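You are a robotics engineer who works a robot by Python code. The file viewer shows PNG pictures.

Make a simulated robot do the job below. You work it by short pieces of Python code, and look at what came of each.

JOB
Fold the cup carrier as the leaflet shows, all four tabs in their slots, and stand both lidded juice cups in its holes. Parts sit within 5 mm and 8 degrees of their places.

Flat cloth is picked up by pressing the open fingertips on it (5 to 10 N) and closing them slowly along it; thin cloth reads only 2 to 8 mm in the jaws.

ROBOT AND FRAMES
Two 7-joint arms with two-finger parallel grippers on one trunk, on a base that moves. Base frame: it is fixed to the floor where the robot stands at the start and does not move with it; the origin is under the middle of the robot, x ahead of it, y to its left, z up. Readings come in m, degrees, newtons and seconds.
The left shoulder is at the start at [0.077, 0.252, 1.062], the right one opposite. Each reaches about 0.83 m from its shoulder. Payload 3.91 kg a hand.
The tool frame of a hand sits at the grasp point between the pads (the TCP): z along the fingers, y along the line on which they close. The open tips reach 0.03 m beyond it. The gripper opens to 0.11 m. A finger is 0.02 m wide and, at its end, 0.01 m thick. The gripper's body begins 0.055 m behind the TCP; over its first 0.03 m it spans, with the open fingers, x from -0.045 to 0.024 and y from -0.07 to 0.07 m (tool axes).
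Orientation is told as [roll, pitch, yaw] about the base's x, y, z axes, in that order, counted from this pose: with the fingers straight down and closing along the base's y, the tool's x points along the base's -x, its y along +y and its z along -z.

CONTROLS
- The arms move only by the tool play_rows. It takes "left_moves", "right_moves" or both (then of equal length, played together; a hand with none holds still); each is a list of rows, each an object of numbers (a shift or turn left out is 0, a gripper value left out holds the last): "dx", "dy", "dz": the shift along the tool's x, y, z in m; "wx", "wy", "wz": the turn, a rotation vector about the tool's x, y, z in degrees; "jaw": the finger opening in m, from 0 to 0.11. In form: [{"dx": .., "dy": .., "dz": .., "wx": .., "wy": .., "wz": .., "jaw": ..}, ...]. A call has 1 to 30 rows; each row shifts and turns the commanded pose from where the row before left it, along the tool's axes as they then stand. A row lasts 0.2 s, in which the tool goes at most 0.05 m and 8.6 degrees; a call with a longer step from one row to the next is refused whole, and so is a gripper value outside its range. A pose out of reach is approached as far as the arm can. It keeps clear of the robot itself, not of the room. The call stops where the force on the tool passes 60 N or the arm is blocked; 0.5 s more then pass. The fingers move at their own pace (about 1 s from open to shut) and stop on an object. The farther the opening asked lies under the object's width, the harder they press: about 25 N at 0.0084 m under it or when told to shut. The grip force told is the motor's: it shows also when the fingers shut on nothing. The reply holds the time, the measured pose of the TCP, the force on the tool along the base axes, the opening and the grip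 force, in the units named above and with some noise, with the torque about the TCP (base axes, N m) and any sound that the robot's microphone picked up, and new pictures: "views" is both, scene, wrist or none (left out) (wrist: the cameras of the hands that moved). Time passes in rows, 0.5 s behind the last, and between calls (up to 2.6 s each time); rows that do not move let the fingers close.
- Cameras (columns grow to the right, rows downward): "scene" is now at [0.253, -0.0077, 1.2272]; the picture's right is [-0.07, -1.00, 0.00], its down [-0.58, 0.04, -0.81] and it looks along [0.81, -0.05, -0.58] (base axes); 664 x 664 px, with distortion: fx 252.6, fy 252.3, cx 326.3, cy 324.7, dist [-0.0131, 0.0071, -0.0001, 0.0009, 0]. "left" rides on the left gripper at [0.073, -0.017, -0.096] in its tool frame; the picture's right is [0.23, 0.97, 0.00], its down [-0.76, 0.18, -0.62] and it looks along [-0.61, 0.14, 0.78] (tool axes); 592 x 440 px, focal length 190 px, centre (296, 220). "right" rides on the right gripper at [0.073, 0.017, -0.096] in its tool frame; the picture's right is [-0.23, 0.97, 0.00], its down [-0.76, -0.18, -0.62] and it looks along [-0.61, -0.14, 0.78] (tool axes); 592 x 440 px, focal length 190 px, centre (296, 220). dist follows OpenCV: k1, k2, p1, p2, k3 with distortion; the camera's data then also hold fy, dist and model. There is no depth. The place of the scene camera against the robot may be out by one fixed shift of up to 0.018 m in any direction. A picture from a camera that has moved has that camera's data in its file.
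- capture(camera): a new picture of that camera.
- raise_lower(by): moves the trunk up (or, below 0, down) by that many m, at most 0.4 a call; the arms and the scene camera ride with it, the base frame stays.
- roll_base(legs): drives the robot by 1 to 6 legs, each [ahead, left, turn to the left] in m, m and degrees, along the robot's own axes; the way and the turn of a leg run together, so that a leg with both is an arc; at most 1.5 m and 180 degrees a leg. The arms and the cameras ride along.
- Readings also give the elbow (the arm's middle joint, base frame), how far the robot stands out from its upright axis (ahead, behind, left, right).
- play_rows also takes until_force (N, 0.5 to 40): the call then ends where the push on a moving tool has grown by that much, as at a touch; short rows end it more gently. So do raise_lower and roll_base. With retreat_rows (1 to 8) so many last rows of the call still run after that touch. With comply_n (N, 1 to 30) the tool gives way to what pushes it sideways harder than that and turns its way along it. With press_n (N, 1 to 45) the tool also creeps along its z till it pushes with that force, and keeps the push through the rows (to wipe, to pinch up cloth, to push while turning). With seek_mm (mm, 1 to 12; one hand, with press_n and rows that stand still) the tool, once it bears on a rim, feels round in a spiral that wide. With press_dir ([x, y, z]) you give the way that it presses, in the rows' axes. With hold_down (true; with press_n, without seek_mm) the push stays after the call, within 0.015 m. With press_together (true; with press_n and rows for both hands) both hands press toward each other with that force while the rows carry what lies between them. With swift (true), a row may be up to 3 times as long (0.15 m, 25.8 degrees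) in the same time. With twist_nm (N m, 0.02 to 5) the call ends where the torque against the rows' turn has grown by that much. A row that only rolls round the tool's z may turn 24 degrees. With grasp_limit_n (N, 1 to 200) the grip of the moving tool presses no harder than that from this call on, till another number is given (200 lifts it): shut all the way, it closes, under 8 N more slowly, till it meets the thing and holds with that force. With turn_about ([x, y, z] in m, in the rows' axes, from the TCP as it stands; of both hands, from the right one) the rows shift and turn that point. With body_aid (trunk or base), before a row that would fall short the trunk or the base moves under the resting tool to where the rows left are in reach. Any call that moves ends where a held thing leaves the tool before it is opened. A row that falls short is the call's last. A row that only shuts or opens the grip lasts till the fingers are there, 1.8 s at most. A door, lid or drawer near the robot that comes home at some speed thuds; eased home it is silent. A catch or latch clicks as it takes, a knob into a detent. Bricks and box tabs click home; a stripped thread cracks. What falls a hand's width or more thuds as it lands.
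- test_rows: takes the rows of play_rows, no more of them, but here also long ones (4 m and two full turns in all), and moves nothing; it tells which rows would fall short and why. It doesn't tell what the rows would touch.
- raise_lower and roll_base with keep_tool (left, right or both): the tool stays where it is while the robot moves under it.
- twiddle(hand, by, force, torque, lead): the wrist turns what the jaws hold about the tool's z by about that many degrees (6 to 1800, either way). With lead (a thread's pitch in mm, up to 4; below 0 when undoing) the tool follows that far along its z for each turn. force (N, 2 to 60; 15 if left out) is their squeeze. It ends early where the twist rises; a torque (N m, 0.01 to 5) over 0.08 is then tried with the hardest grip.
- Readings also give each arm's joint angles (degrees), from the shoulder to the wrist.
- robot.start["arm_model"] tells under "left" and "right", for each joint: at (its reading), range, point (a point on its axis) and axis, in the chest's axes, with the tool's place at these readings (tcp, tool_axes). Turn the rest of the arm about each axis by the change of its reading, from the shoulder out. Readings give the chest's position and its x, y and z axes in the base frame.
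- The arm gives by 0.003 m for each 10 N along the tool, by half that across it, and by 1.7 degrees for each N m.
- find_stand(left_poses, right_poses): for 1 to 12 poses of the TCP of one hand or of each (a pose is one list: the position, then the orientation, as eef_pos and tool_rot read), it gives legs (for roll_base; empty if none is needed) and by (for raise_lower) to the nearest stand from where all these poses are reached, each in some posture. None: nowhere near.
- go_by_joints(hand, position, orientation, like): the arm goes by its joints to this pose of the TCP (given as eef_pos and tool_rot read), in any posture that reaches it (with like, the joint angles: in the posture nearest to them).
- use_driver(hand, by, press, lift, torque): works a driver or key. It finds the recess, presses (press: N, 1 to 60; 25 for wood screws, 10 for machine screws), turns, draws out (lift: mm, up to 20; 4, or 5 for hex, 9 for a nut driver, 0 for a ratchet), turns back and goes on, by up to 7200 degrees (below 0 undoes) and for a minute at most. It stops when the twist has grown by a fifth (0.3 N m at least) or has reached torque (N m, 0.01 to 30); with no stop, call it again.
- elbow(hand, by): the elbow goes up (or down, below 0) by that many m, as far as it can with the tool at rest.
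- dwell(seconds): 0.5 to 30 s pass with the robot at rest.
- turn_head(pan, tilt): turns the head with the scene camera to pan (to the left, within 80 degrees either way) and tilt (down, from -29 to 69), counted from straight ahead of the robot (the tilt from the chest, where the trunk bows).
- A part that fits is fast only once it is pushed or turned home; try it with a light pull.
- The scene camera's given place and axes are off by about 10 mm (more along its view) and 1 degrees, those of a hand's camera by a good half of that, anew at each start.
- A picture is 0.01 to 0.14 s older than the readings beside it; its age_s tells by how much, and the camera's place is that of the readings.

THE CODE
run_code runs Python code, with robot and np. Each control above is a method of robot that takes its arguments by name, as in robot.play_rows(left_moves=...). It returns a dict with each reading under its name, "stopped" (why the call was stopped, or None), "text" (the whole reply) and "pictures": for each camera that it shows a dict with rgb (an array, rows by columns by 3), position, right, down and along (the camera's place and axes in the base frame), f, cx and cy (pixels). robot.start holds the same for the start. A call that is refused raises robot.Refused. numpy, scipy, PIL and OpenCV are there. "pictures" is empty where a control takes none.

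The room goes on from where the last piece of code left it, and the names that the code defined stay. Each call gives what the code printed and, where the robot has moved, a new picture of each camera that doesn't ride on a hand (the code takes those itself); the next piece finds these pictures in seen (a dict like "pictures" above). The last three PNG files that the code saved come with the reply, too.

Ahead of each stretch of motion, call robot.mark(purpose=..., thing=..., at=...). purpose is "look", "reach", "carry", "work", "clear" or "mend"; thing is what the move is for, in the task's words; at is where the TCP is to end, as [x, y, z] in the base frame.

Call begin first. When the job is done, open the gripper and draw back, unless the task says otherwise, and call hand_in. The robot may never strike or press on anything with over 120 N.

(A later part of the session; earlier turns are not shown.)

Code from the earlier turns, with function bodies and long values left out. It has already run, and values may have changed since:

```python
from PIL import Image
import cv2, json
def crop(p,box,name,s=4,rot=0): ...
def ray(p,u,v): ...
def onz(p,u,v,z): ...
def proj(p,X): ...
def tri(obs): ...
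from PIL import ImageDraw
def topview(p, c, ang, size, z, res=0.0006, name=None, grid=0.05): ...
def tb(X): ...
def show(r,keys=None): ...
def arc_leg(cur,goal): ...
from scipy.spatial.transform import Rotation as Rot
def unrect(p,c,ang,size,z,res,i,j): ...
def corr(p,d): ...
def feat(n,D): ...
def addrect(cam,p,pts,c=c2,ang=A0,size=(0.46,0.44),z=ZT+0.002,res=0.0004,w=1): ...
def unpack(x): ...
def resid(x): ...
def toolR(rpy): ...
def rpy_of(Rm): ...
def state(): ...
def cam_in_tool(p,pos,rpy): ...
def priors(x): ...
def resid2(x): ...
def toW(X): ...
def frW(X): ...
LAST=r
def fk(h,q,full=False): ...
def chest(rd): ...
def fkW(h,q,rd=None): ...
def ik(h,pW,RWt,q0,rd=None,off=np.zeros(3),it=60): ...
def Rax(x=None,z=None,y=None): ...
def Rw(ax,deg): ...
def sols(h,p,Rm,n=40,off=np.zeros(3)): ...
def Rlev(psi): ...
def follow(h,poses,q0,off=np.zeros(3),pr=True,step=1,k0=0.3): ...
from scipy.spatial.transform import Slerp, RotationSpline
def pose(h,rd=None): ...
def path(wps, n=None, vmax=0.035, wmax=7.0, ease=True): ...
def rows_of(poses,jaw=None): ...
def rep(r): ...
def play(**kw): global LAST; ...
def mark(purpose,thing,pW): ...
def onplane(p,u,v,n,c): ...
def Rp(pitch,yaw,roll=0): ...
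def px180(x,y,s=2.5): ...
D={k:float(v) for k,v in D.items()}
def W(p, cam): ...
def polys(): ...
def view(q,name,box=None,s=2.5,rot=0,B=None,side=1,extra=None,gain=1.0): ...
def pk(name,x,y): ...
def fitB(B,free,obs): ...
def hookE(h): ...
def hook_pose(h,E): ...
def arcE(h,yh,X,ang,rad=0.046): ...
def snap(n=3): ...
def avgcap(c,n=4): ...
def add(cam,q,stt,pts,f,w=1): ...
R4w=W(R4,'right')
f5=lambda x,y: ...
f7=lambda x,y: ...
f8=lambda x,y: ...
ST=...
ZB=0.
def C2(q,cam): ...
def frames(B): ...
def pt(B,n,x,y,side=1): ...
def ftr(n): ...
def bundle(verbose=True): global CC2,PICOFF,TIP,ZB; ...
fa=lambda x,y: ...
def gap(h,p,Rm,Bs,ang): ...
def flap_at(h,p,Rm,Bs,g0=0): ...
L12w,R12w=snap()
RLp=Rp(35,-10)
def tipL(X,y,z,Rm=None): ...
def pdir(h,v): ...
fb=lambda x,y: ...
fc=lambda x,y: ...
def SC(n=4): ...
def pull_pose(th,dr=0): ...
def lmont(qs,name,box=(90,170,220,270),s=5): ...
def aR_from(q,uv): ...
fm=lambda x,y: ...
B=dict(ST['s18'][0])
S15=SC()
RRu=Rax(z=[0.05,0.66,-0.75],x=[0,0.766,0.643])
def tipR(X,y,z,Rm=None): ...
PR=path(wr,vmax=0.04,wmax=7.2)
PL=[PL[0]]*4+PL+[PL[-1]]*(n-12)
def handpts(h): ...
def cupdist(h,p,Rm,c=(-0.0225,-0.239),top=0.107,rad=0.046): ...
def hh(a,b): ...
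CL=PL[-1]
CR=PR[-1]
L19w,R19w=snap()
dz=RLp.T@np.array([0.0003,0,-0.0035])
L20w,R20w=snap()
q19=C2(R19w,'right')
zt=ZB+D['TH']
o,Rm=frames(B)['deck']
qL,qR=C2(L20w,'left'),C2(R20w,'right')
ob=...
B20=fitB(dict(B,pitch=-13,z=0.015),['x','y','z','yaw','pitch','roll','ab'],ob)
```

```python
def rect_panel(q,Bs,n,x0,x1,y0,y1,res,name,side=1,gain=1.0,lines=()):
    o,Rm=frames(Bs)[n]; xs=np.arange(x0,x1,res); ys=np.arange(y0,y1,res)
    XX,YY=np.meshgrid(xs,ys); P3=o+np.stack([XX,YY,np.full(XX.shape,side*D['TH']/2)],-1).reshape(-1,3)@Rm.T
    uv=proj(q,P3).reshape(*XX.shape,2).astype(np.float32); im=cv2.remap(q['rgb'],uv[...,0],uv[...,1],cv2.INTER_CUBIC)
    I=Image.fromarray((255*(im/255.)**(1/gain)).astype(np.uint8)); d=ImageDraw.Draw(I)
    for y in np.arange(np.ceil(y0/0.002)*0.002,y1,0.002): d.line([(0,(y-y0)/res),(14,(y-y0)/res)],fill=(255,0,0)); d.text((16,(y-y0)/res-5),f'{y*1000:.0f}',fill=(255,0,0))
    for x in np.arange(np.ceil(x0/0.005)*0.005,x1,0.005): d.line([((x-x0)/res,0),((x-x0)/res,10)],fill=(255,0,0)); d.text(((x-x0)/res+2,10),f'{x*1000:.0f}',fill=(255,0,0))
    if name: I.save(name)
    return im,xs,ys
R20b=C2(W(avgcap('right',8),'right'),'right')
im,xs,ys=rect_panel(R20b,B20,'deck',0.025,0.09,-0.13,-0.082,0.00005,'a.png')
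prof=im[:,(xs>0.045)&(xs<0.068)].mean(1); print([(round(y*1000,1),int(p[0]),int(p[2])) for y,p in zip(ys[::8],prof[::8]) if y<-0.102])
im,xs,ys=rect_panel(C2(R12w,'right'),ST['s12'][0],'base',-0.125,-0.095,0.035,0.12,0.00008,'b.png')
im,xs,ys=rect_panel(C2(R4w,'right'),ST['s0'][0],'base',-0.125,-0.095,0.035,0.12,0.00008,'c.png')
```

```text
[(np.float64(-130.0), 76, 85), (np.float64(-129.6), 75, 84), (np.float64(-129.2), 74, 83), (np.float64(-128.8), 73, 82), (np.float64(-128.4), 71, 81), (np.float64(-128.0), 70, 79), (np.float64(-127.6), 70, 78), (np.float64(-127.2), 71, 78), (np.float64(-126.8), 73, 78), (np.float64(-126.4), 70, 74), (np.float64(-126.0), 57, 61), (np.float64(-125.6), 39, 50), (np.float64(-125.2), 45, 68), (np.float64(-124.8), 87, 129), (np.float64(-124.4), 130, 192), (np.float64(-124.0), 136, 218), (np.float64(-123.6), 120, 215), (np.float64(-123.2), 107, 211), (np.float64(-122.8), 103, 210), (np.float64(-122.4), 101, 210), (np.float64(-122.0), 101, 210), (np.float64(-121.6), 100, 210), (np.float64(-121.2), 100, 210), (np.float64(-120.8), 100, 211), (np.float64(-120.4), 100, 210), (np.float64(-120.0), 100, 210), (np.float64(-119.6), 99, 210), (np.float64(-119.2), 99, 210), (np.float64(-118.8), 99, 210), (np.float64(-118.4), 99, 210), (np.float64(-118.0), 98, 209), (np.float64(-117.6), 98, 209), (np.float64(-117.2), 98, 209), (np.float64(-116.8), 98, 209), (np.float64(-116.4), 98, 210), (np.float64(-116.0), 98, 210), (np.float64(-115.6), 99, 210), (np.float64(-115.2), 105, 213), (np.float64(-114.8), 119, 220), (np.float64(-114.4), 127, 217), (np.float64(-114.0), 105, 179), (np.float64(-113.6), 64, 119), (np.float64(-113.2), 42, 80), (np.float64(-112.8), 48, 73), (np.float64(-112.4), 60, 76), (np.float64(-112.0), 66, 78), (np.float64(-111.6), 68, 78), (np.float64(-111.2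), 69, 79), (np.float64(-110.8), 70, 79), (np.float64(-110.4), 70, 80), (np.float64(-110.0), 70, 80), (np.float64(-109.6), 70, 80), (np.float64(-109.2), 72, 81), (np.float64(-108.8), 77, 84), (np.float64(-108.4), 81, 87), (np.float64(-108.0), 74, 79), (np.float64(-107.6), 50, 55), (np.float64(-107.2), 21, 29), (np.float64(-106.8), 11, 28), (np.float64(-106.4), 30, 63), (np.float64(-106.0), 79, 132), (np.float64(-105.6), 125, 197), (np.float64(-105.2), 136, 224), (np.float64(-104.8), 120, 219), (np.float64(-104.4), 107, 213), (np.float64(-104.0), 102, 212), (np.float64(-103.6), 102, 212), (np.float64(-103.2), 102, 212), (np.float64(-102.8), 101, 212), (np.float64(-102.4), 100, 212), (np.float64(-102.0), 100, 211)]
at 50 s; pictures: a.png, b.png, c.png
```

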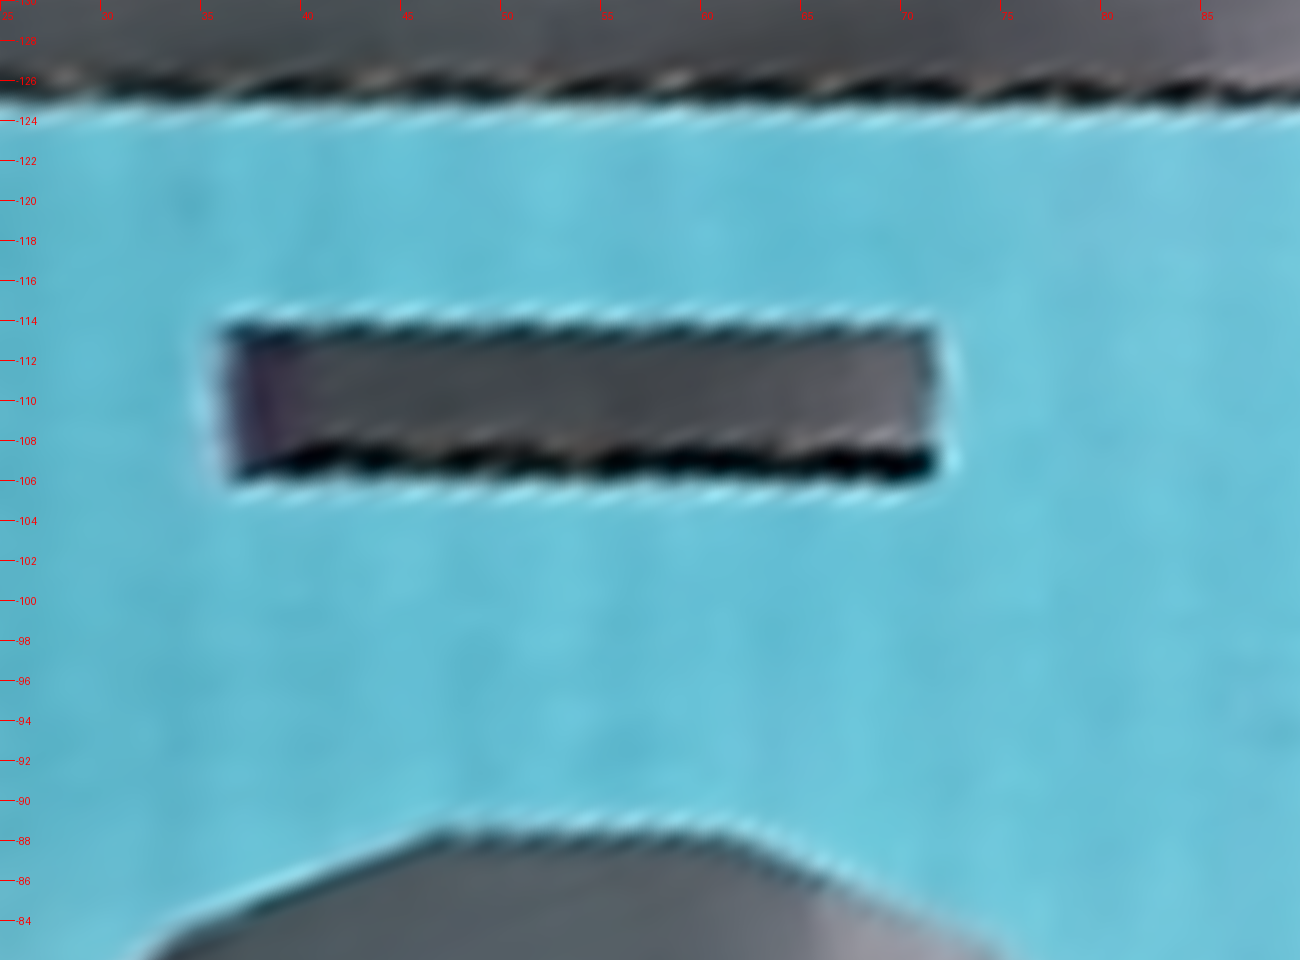

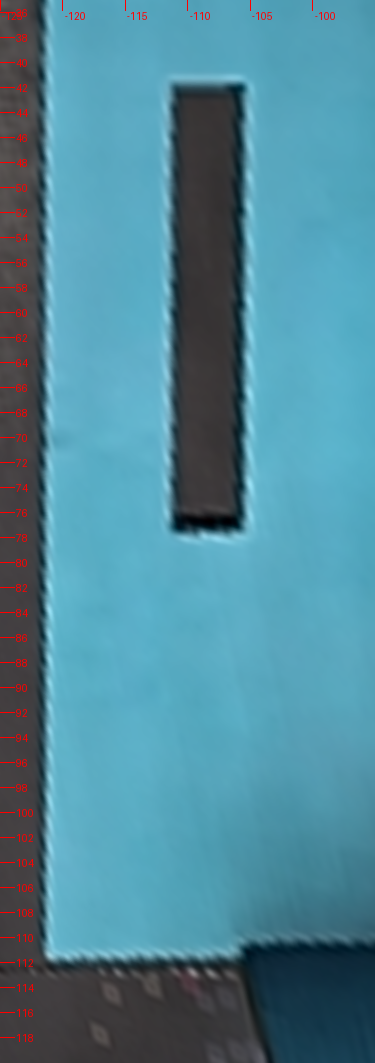

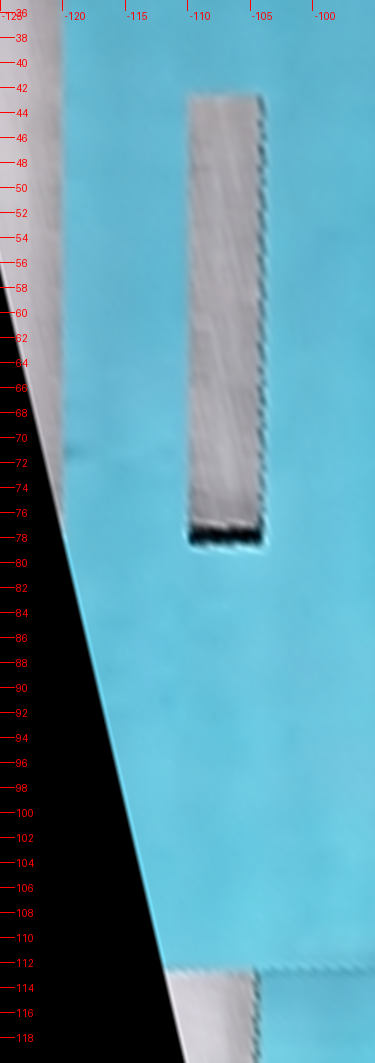

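```python
UE=np.array([0.01,0,0.031])
def ueR(X,y,z,Rm=None):
    Rm=RRu if Rm is None else Rm
    return (np.array([X,y,z])-Rm@UE,Rm)
wr=[pose('right'),ueR(0.119,-0.127,0.025),ueR(0.119,-0.109,0.0215),ueR(0.119,-0.095,0.0215)]
print([cupdist('right',*w) for w in wr])
mark('reach','back wall and deck',wr[-1][0])
r=play(right_moves=rows_of(wr)); CR=wr[-1]
# left hand: up from the lip and over to the right flap
RLq=Rw('z',-0.5)@Rw('x',-2.4)@Rp(18,0)
print(RLq[:,1],RLq[:,2])
p0=pose('left')
Rm4=Slerp([0,1],Rot.from_matrix([RLp,RLq]))([0.35,0.8]).as_matrix()
def tipc(X,y,z,Rm): return (np.array([X,y,z])-Rm@np.array([0,0,0.031]),Rm)
wl=[p0,(p0[0]+[0,0,0.006],RLp),(p0[0]+[0,-0.002,0.02],RLp),tipc(-0.178,-0.03,0.068,Rm4[0]),tipc(-0.172,-0.085,0.082,Rm4[1]),tipc(-0.168,-0.108,0.064,RLq)]
PL=[wl[0],wl[1]]+path(wl[1:],vmax=0.03)[1:]
for a in PL: print((a[0]+a[1]@[0,0,0.031]).round(3),round(hh(a,CR),3))
follow('left',PL,LAST['left_joint angles'],step=3)
print(robot.test_rows(left_moves=rows_of(PL))['text'])
```

```text
[(np.float64(0.019936655507784534), np.float64(0.0593316633022201)), (np.float64(0.019950502965331407), np.float64(0.04952569557966748)), (np.float64(0.021414054154072812), np.float64(0.04602569557966748)), (np.float64(0.025131196377004672), np.float64(0.04602569557966748))]
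t=51.4 stopped=None
 left: p=[-0.1943  0.006   0.0233] rpy=[ -0.  -34.9  -9.7] F=[-0.2  0.9  1.6] T=[0.05 0.02 0.01] jaw=0.0502 g=0.0 q=[  91   17 -107  129 -154   94  -75]
 right: p=[ 0.1166 -0.1249  0.0397] rpy=[  2.9  41.6 -90. ] F=[0.5 0.3 0.1] T=[-0.02 -0.01  0.03] jaw=0.0 g=19.3 q=[ 94  21 -82  44 -62  62 -78] ["right joints allow a turn about the tool's z of: [260.0, -90.0]"]
[ 0.0087  0.9991 -0.0419] [ 0.3087 -0.0425 -0.9502]
[-0.177  0.003 -0.002] 0.256
[-0.177  0.003  0.004] 0.256
[-0.177  0.001  0.019] 0.256
[-0.177 -0.006  0.038] 0.253
[-0.178 -0.019  0.058] 0.249
[-0.178 -0.035  0.07 ] 0.241
[-0.176 -0.058  0.078] 0.23
[-0.173 -0.08   0.082] 0.218
[-0.17  -0.096  0.077] 0.208
[-0.168 -0.108  0.064] 0.197
0 [  94.   16. -110.  129. -152.   93.  -72.] 0.0001 [-0.19  0.31  0.23]
3 [ 104.   13. -109.  131. -140.   92.  -67.] 0.0002 [-0.17  0.29  0.29]
6 [ 112.    5. -102.  121. -120.   88.  -66.] 0.0001 [-0.17  0.24  0.34]
9 [ 112.   -3. -102.  107. -111.   82.  -68.] 0.0 [-0.17  0.2   0.34]
every row is in reach
at 51 s; pictures: scene
```

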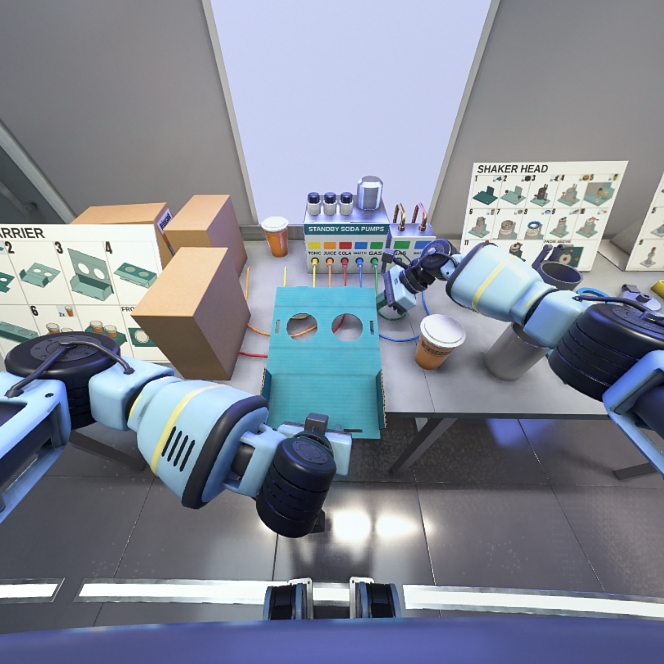

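```python
n=len(PL)-1
mark('mend','right end flap',PL[-1][0])
r=play(left_moves=rows_of(PL,[0.05]*3+[0.025]*(n-3))); CL=PL[-1]; print(CL[0])
L21w,R21w=snap()
B21=dict(B20,pitch=-13,z=0.014,ab=0)
view(C2(L21w,'left'),'b.png',None,2.5,180,B21); view(C2(R21w,'right'),'c.png',None,2.5,180,B21)
```

```text
t=53.7 stopped=None
 left: p=[-0.1796 -0.1071  0.0926] rpy=[ -2.4 -18.1  -0.2] F=[-1.   1.2 -0.5] T=[ 0.03 -0.02 -0.04] jaw=0.0254 g=0.0 q=[  96   -2  -91  107 -123   97  -76]
 right: p=[ 0.1167 -0.1249  0.0395] rpy=[  2.9  41.4 -90. ] F=[ 0.   0.2 -0.9] T=[ 0.03 -0.02 -0.01] jaw=0.0 g=19.8 q=[ 94  21 -82  44 -62  62 -78] ["left joints allow a turn about the tool's z of: [110.0, -260.0]"]
[-0.1776 -0.1067  0.0935]
at 54 s; pictures: scene, b.png, c.png
```

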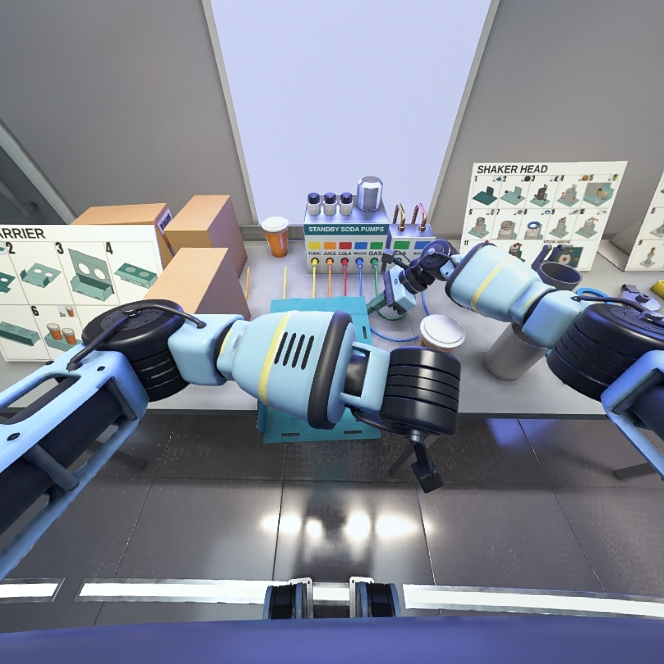

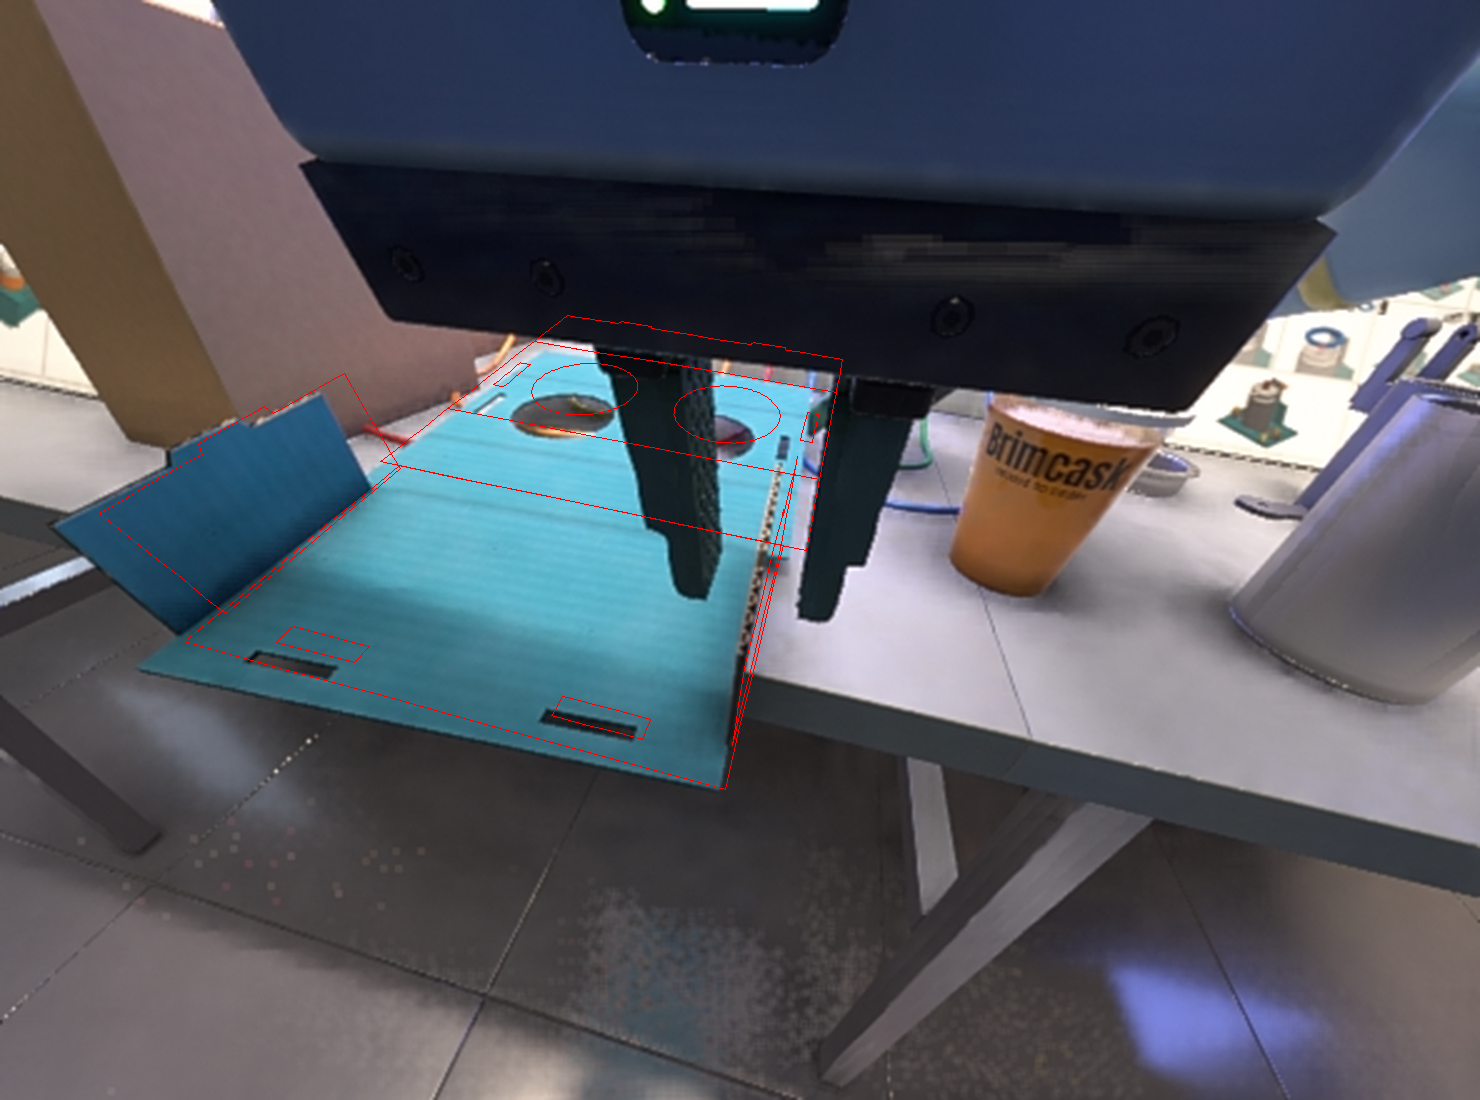

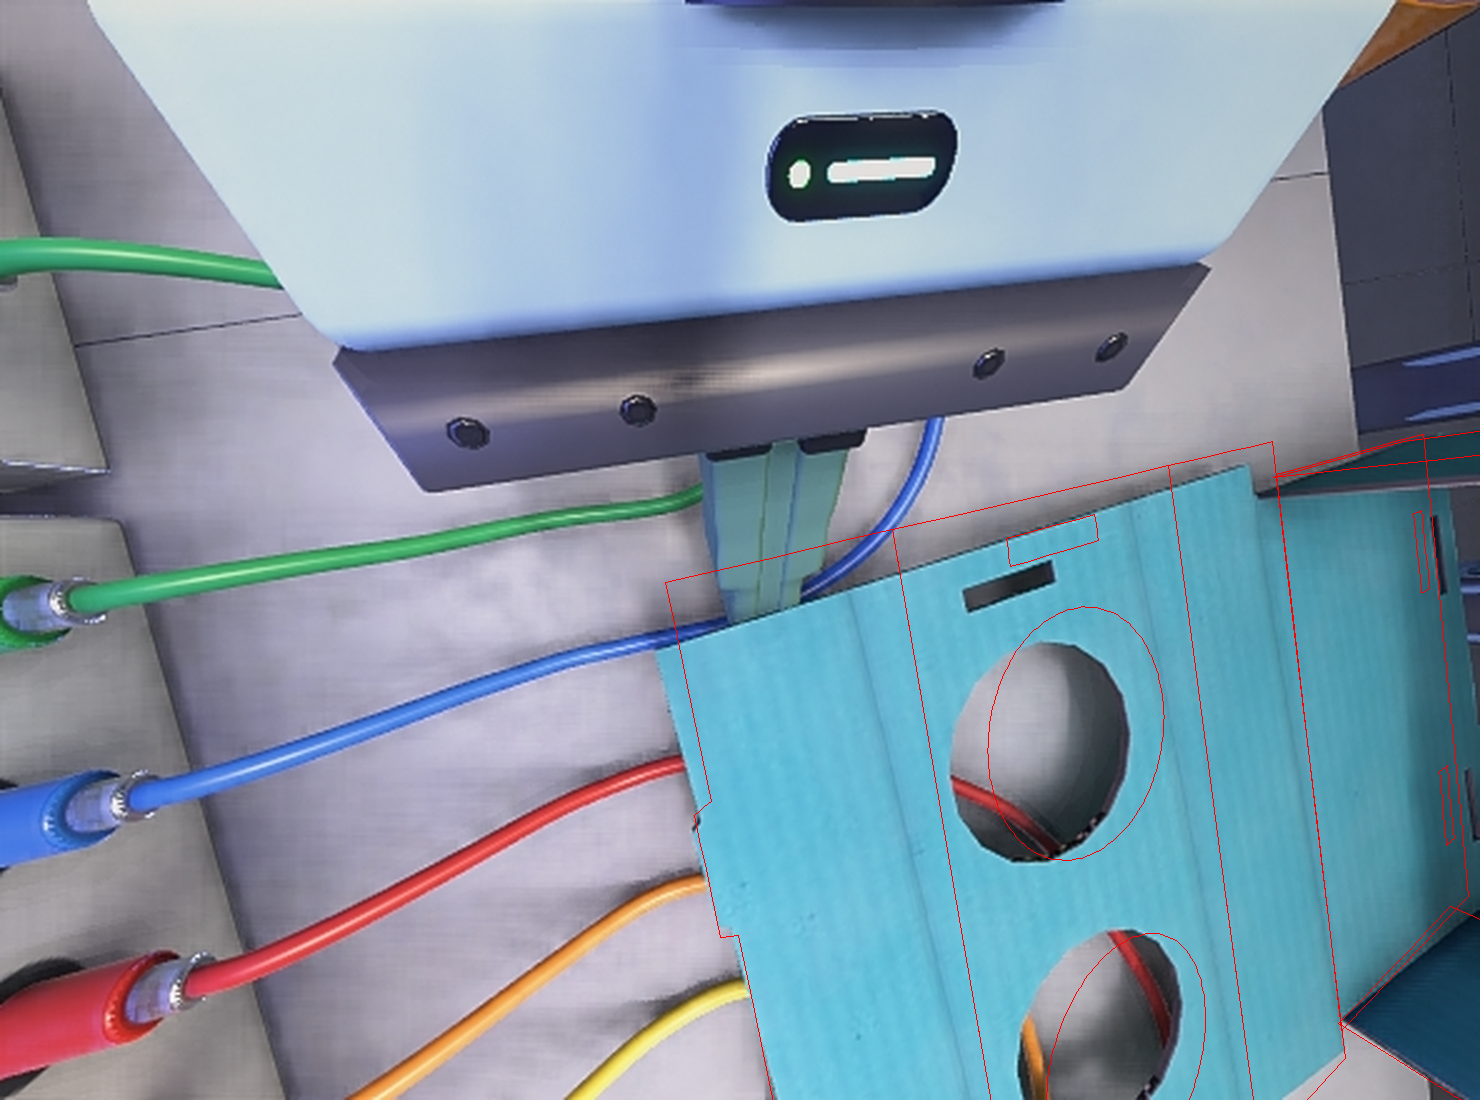

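```python
qL,qR=C2(L21w,'left'),C2(R21w,'right')
ob=[(qR,ftr('farR'),px180(655,648)),(qR,ftr('stripR'),px180(1247,464)),(qR,ftr('dfR'),px180(846,589)),(qR,ftr('bdR'),px180(1129,501)),(qR,ftr('dslotR'),px180(1010,586)),
    (qL,ftr('FL'),px180(139,667)),(qL,ftr('FR'),px180(722,786)),(qL,ftr('foL'),px180(55,526)),(qL,ftr('boL'),px180(324,394)),(qL,ftr('slotL'),px180(292,664)),(qL,ftr('slotR'),px180(590,724)),(qL,ftr('dslotL'),px180(489,403)),(qL,ftr('dslotR'),px180(783,447))]
B21=fitB(B21,['x','y','z','yaw','pitch','roll','ab'],ob)
for n in ['farR','dfR','bdR','stripR','foR','boR','HR','HL']: print(n,pt(B21,*ftr(n)[:3],-1))
print('R tip',pose('right')[0]+pose('right')[1]@UE,'L tip',pose('left')[0]+pose('left')[1]@[0,0,.031])
view(qL,'b.png',(200,100,400,280),7,180,B21,gain=1.4); view(qR,'c.png',None,2.5,180,B21)
```

```text
res [-4.  -0.3 -0.8 -0.9 -1.7 -0.8  0.8 -1.4  1.5  0.9 -0.4  0.5 -0.7 -0.1 -1.   0.3  0.9  1.2 -1.1  0.7 -1.5  0.7 -0.9 -0.5 -0.5 -0.8]
{'x': -0.082, 'y': 0.0103, 'yaw': 2.9191, 'aL': 89.1484, 'aR': 89.3698, 'ab': -2.0237, 'ad': 0, 'af': 0, 'z': 0.0062, 'pitch': -8.4436, 'roll': -0.4816}
farR [ 0.1505 -0.1022  0.0327]
dfR [ 0.0933 -0.1051  0.0263]
bdR [-0.0156 -0.1106  0.014 ]
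stripR [-0.0757 -0.1136  0.0073]
foR [-0.1892 -0.1085  0.0497]
boR [-0.086  -0.1033  0.0651]
HR [-0.1806 -0.1068 -0.0083]
HL [-0.1917  0.1168 -0.0102]
R tip [ 0.1183 -0.0969  0.0228] L tip [-0.17   -0.1085  0.0631]
at 54 s; pictures: b.png, c.png
```

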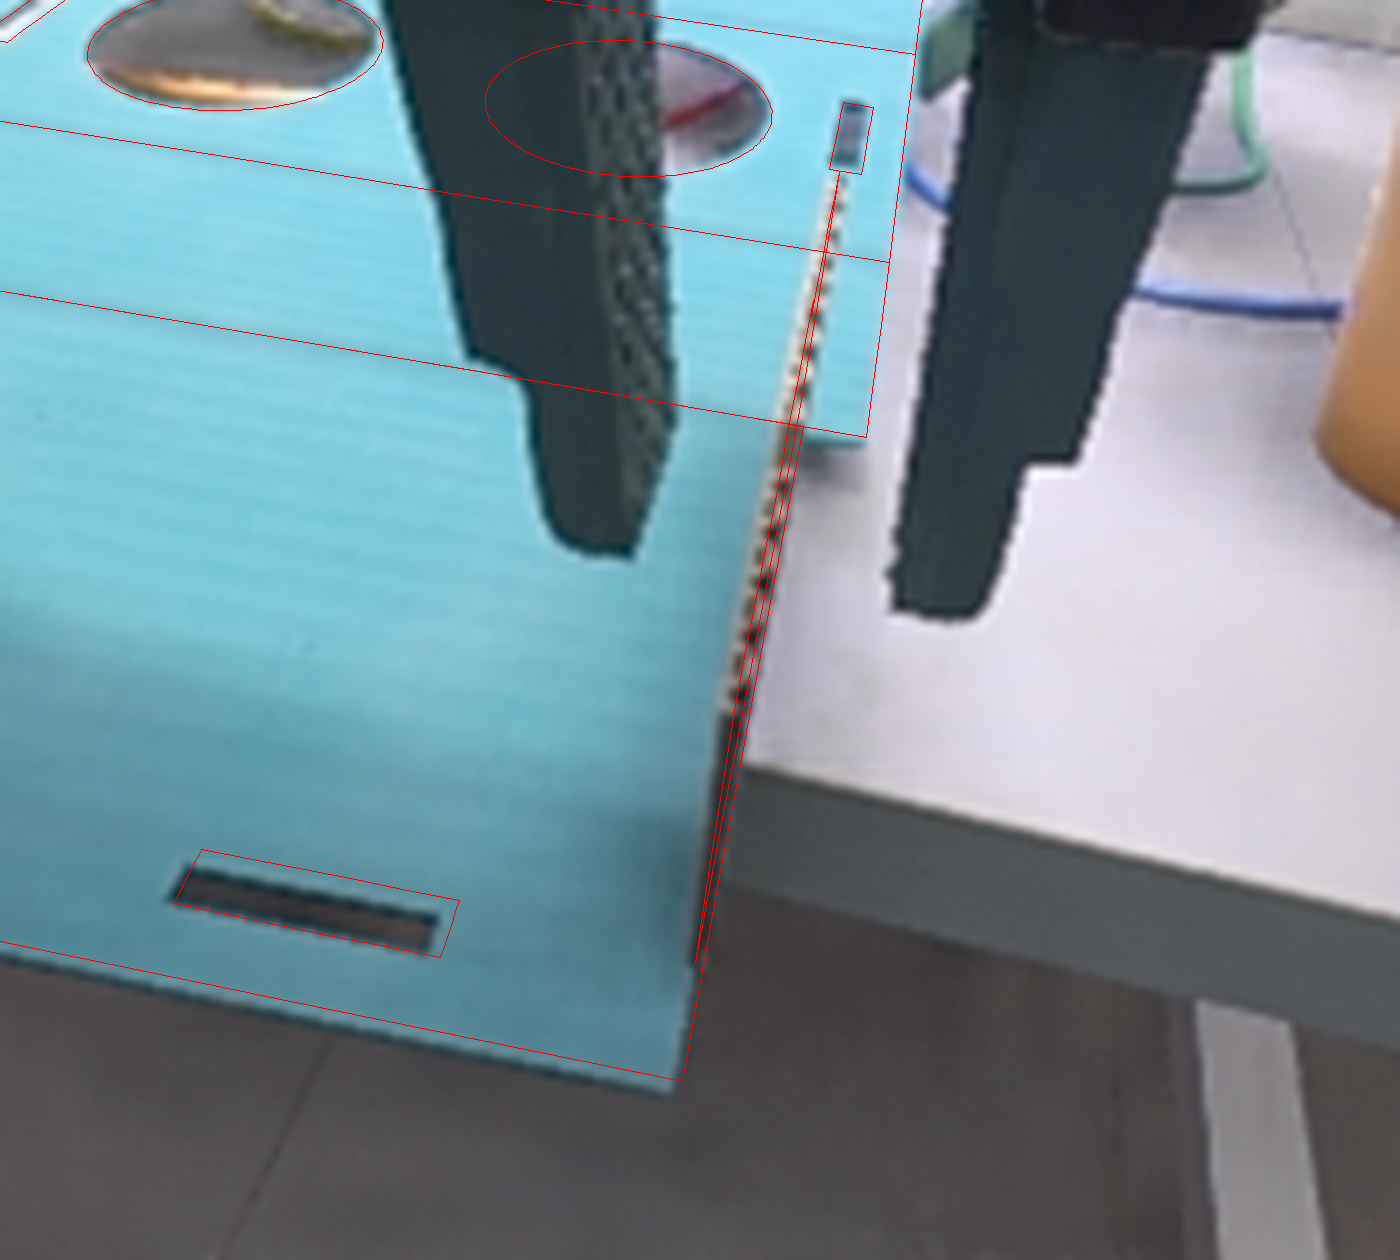

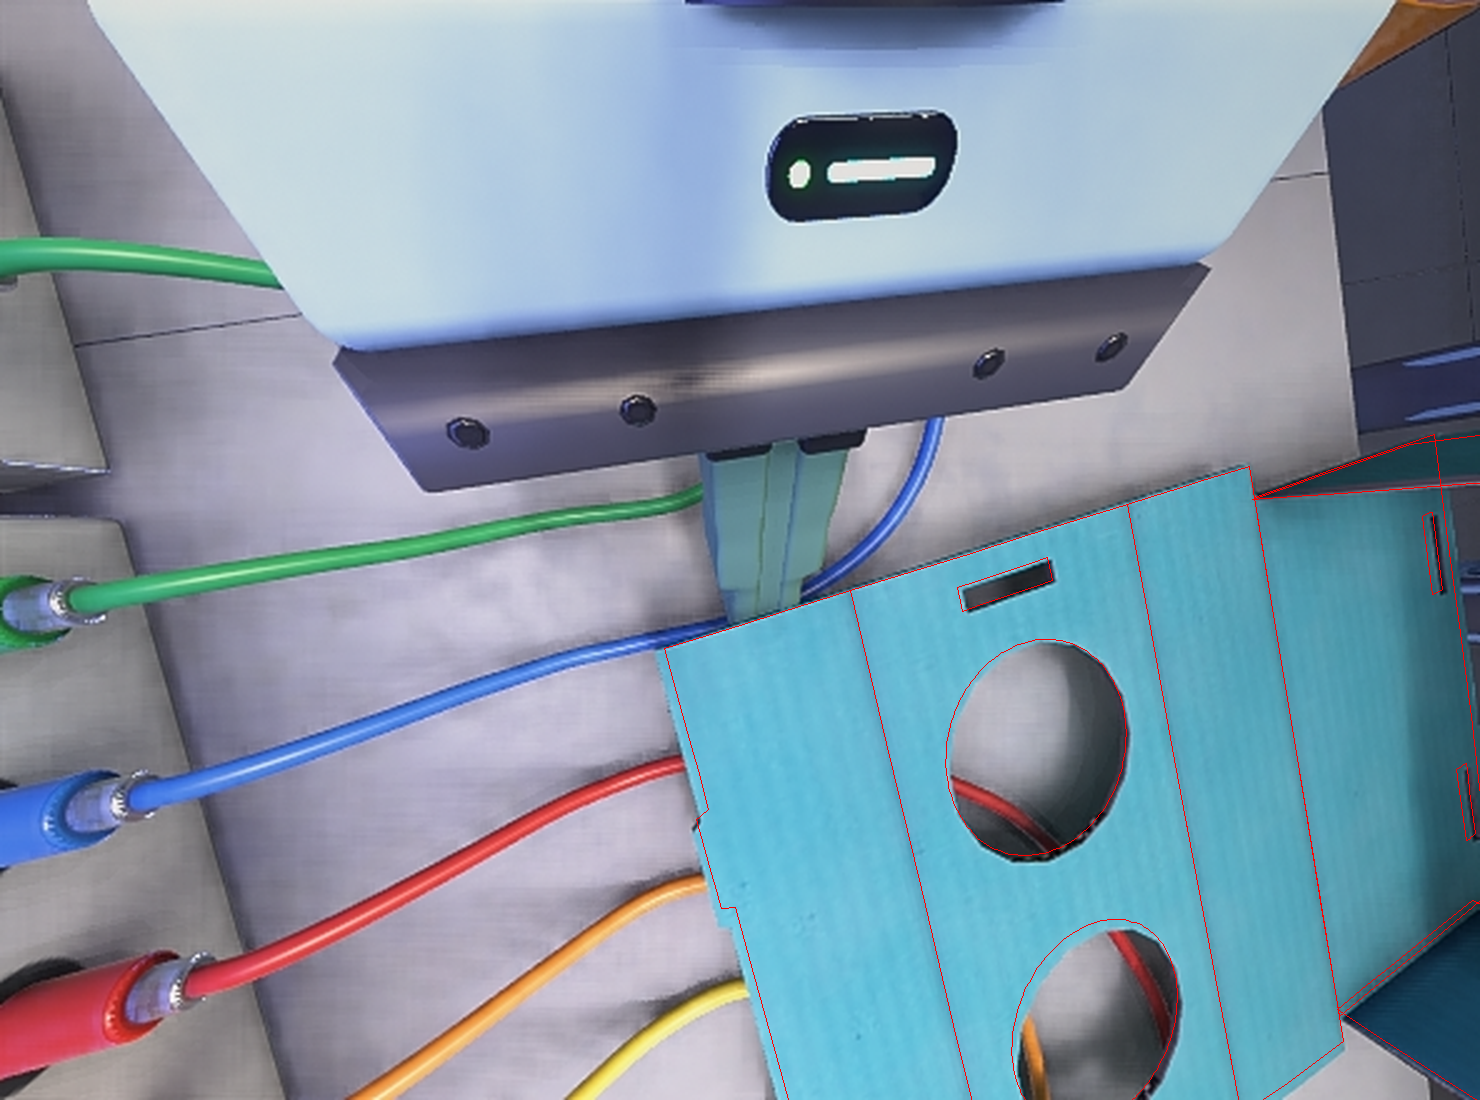

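```python
Bt=dict(B21,aR=92.4); o,Rf=frames(Bt)['R']; nrm=Rf[:,2]; print(nrm)
zt_=np.array([np.sin(np.radians(18)),0,-np.cos(np.radians(18))]); zt_-=nrm*(nrm@zt_)
RLq=Rax(z=zt_,y=nrm); print(rpy_of(RLq))
tp=pt(Bt,'R',-0.079,-(D['fl']-0.021),0); print(tp)
p0=pose('left'); tgt=tipc(*tp,RLq)
PL=[p0,((p0[0]*0.65+tgt[0]*0.35),Slerp([0,1],Rot.from_matrix([p0[1],RLq]))(0.7).as_matrix()),((p0[0]*0.25+tgt[0]*0.75),RLq),tgt]
RRu2=Rw('x',9)@RRu
p0r,R0r=pose('right'); cpt=np.array([0.118,-0.104,0.0305])
def about(p,Rm,c,Rr): return (c+Rr@(p-c),Rr@Rm)
PR=[(p0r,R0r)]
for f_ in (0.35,0.75,1):
    p_,R_=about(p0r,R0r,cpt,Rw('x',9*f_)); PR.append((p_+R_@[0,0,0.008*f_],R_))
print(PR[-1][0]+PR[-1][1]@UE,PR[-1][0]+PR[-1][1]@[-0.01,0,0.031],cupdist('right',*PR[-1]))
Q=follow('right',PR,LAST['right_joint angles']); print(fkW('right',Q[-1])[2][[3,5]],toW(LAST['right_elbow']))
print('canister',onz(S15,521,333,0.125),onz(S15,508,366,0.0))
```

```text
[-0.0435  0.9978 -0.0497]
[ -2.9967 -17.97     3.4209]
[-0.16   -0.1039  0.0328]
[ 0.1187 -0.0896  0.019 ] [ 0.1187 -0.1024  0.0035] (np.float64(0.023388583973282556), np.float64(0.026159734956706135))
0 [ 93.  21. -82.  44. -63.  63. -78.] 0.0 [-0.18 -0.35  0.25]
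1 [ 92.  20. -79.  42. -61.  63. -81.] 0.0 [-0.18 -0.35  0.24]
2 [ 90.  20. -77.  40. -59.  63. -84.] 0.0 [-0.18 -0.34  0.23]
3 [ 89.  19. -75.  38. -57.  64. -87.] 0.0 [-0.18 -0.34  0.23]
[[-0.1823 -0.3415  0.226 ]
 [ 0.1076 -0.266   0.1519]] [-0.1758 -0.3482  0.2476]
canister [-0.0492 -0.3735  0.125 ] [-0.0438 -0.418  -0.    ]
at 54 s; pictures: none, as the robot has not moved
```

```python
PR=[(p0r,R0r)]
for f_ in (0.35,0.75,1):
    p_,R_=about(p0r,R0r,cpt,Rw('x',5*f_)); PR.append((p_+R_@[0,0,0.007*f_],R_))
mark('mend','right end flap',PL[-1][0])
r=play(left_moves=rows_of(PL,0.025),right_moves=rows_of(PR)); CL=PL[-1]; CR=PR[-1]; print(CL[0],CR[0])
r=play(left_moves=[dict(jaw=0.012),dict(jaw=0.006),dict(jaw=0.0)])
L22w,R22w=snap()
view(C2(L22w,'left'),'b.png',None,2.5,180,Bt); view(C2(R22w,'right'),'c.png',None,2.5,180,Bt)
```

```text
t=54.8 stopped=None
 left: p=[-0.168  -0.1035  0.0605] rpy=[ -2.8 -18.1   3.5] F=[-0.2  0.2 -0.4] T=[-0.02 -0.02  0.01] jaw=0.0254 g=0.1 q=[  94   -1  -93  104 -126   94  -74]
 right: p=[ 0.1175 -0.1206  0.0313] rpy=[  2.8  46.2 -90.2] F=[ 0.1 -0.5 -0.2] T=[ 0.   -0.01 -0.01] jaw=0.0 g=19.7 q=[ 91  19 -79  40 -59  63 -83] ["left joints allow a turn about the tool's z of: [110.0, -270.0]", "right joints allow a turn about the tool's z of: [270.0, -90.0]"]
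[-0.1696 -0.1028  0.0623] [ 0.1171 -0.1205  0.0328]
t=55.7 stopped=None
 left: p=[-0.168  -0.1033  0.0604] rpy=[ -2.8 -18.1   3.8] F=[ 0.   0.5 -0.3] T=[-0.01  0.04  0.1 ] jaw=0.0023 g=25.2 q=[  94   -1  -93  104 -126   94  -74]
 right: p=[ 0.1175 -0.1206  0.0312] rpy=[  2.8  46.2 -90.2] F=[-0.8 -0.4 -0.4] T=[-0.    0.03  0.01] jaw=0.0 g=19.3 q=[ 91  19 -79  40 -59  63 -83] ["left joints allow a turn about the tool's z of: [110.0, -270.0]"]
at 56 s; pictures: scene, b.png, c.png
```

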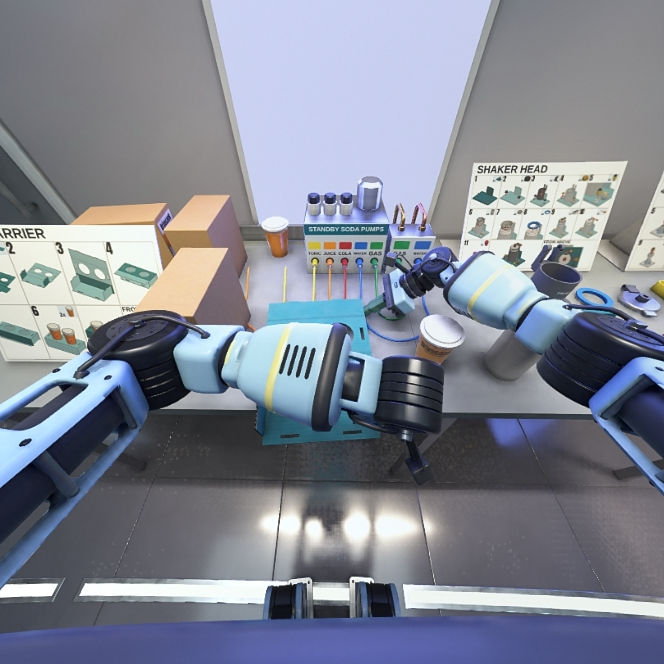

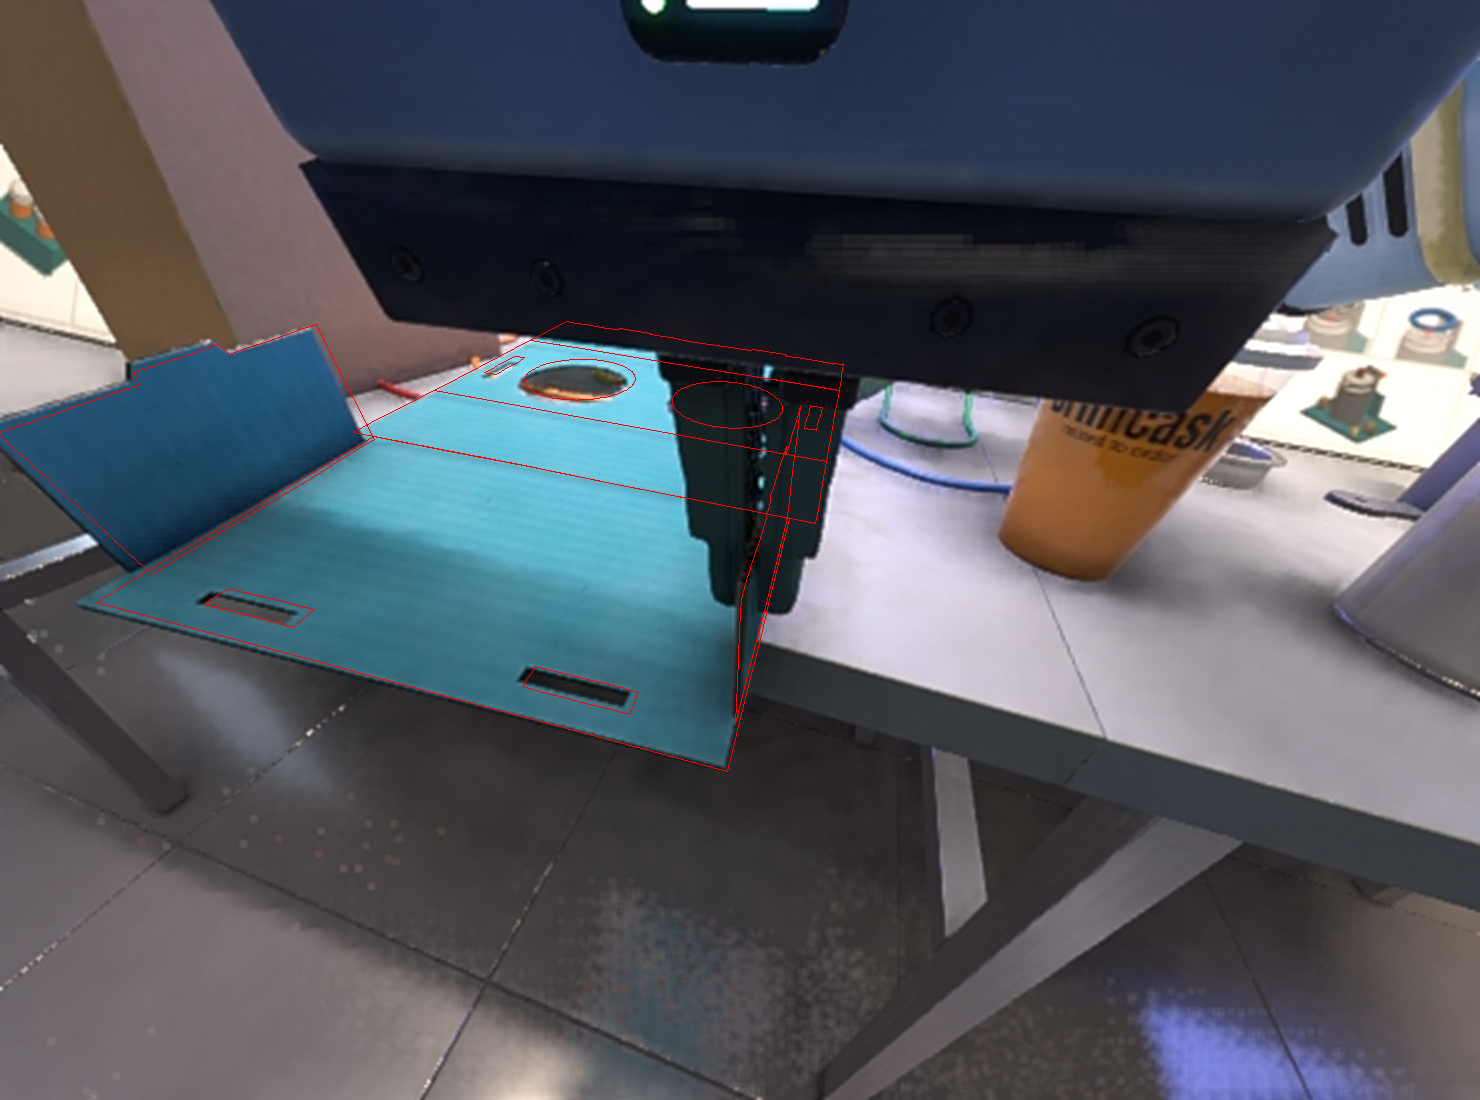

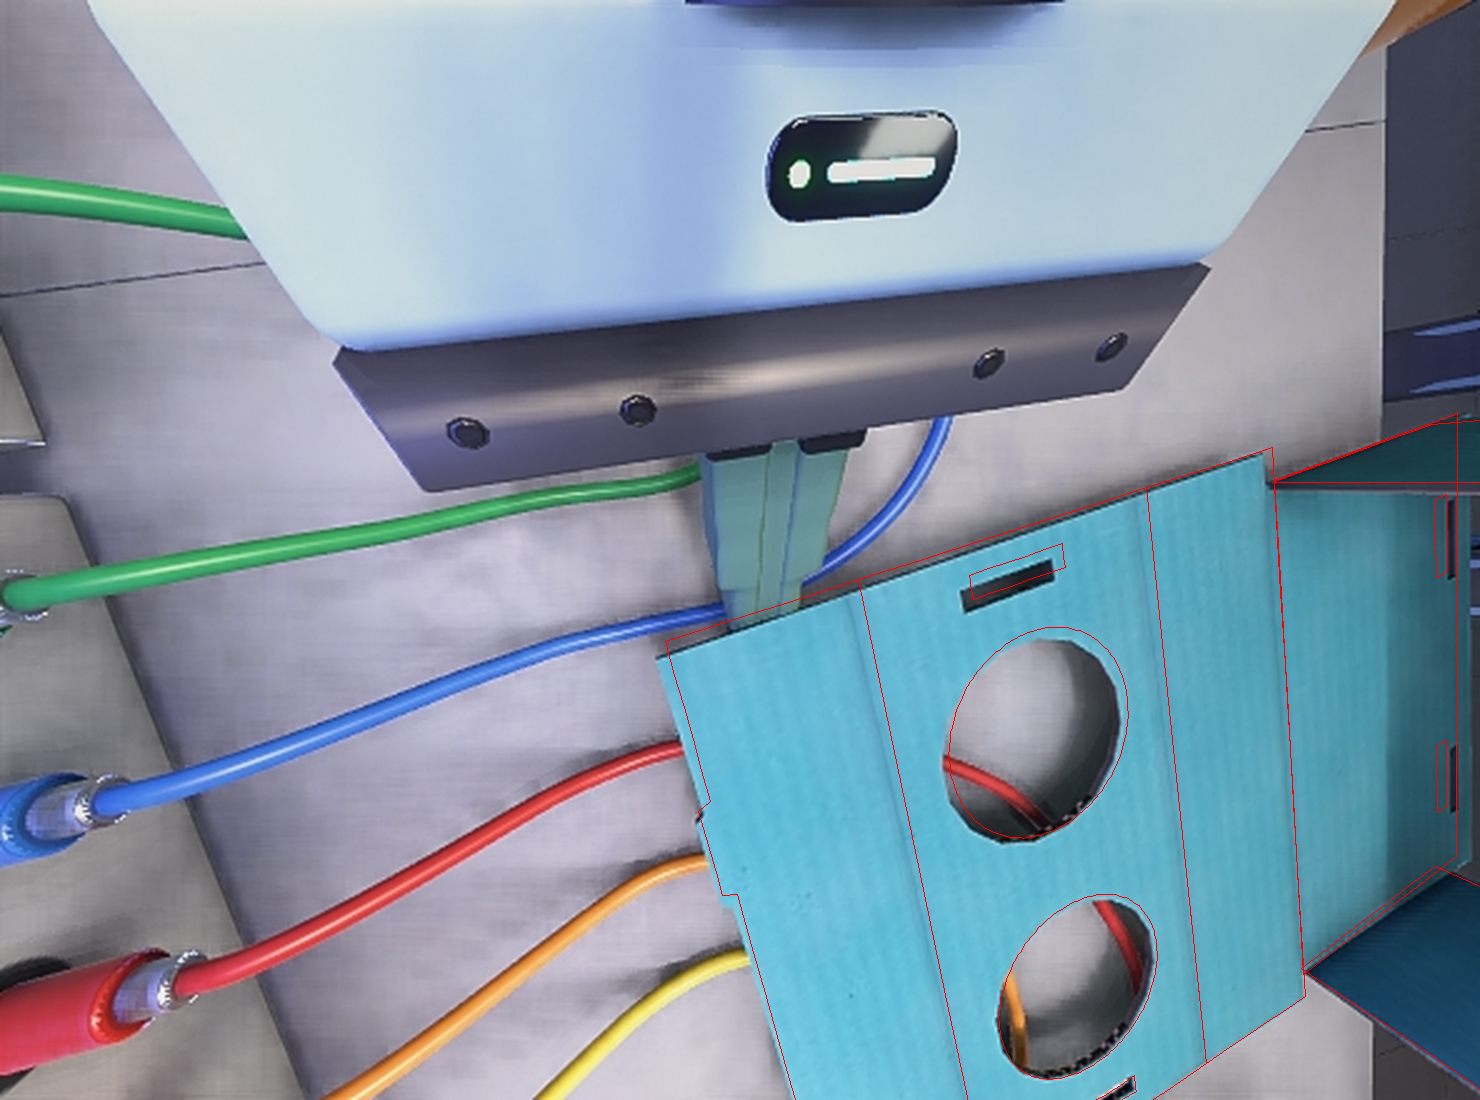

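```python
qL,qR=C2(L22w,'left'),C2(R22w,'right')
ob=[(qR,ftr('farR'),px180(658,659)),(qR,ftr('stripR'),px180(1262,456)),(qR,ftr('dfR'),px180(845,597)),(qR,ftr('bdR'),px180(1135,498)),(qR,ftr('dslotR'),px180(1008,586)),(qR,ftr('stripL'),px180(1304,993)),
    (qL,ftr('FL'),px180(79,603)),(qL,ftr('FR'),px180(726,765)),(qL,ftr('boL'),px180(313,329)),(qL,ftr('slotL'),px180(248,607)),(qL,ftr('slotR'),px180(576,687)),(qL,ftr('dslotL'),px180(499,369))]
B22=fitB(Bt,['x','y','z','yaw','pitch','roll','ab','ad'],ob)
for n in ['farR','dfR','bdR','stripR','HR','HL']: print(n,pt(B22,*ftr(n)[:3],-1))
print('R tip',pose('right')[0]+pose('right')[1]@UE)
yl=pose('left')[1][:,1]; Rb=frames(B22)['base'][1]; v=Rb.T@yl; print(v,90-np.degrees(np.arctan2(v[2],v[1])))
```

```text
res [-2.2  0.4  0.7 -0.4 -1.   0.2 -0.3 -1.   0.7  0.5 -0.  -0.5 -0.3  0.1 -0.3  0.6  0.5  0.2 -0.8  0.1 -1.   0.7  0.2 -0.6]
{'x': -0.0825, 'y': 0.0131, 'yaw': 3.9622, 'aL': 89.1484, 'aR': 92.4, 'ab': 0.0098, 'ad': -2.1466, 'af': 0, 'z': 0.0039, 'pitch': -6.4696, 'roll': -0.4351}
farR [ 0.1526 -0.0951  0.0243]
dfR [ 0.0952 -0.099   0.02  ]
bdR [-0.0138 -0.1065  0.0117]
stripR [-0.0739 -0.1107  0.0049]
HR [-0.1794 -0.1058 -0.0071]
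HL [-0.1947  0.1175 -0.0088]
R tip [ 0.1191 -0.0914  0.0169]
[ 0.0123  0.9991 -0.0405] 92.32376537208374
at 56 s; pictures: none, as the robot has not moved
```

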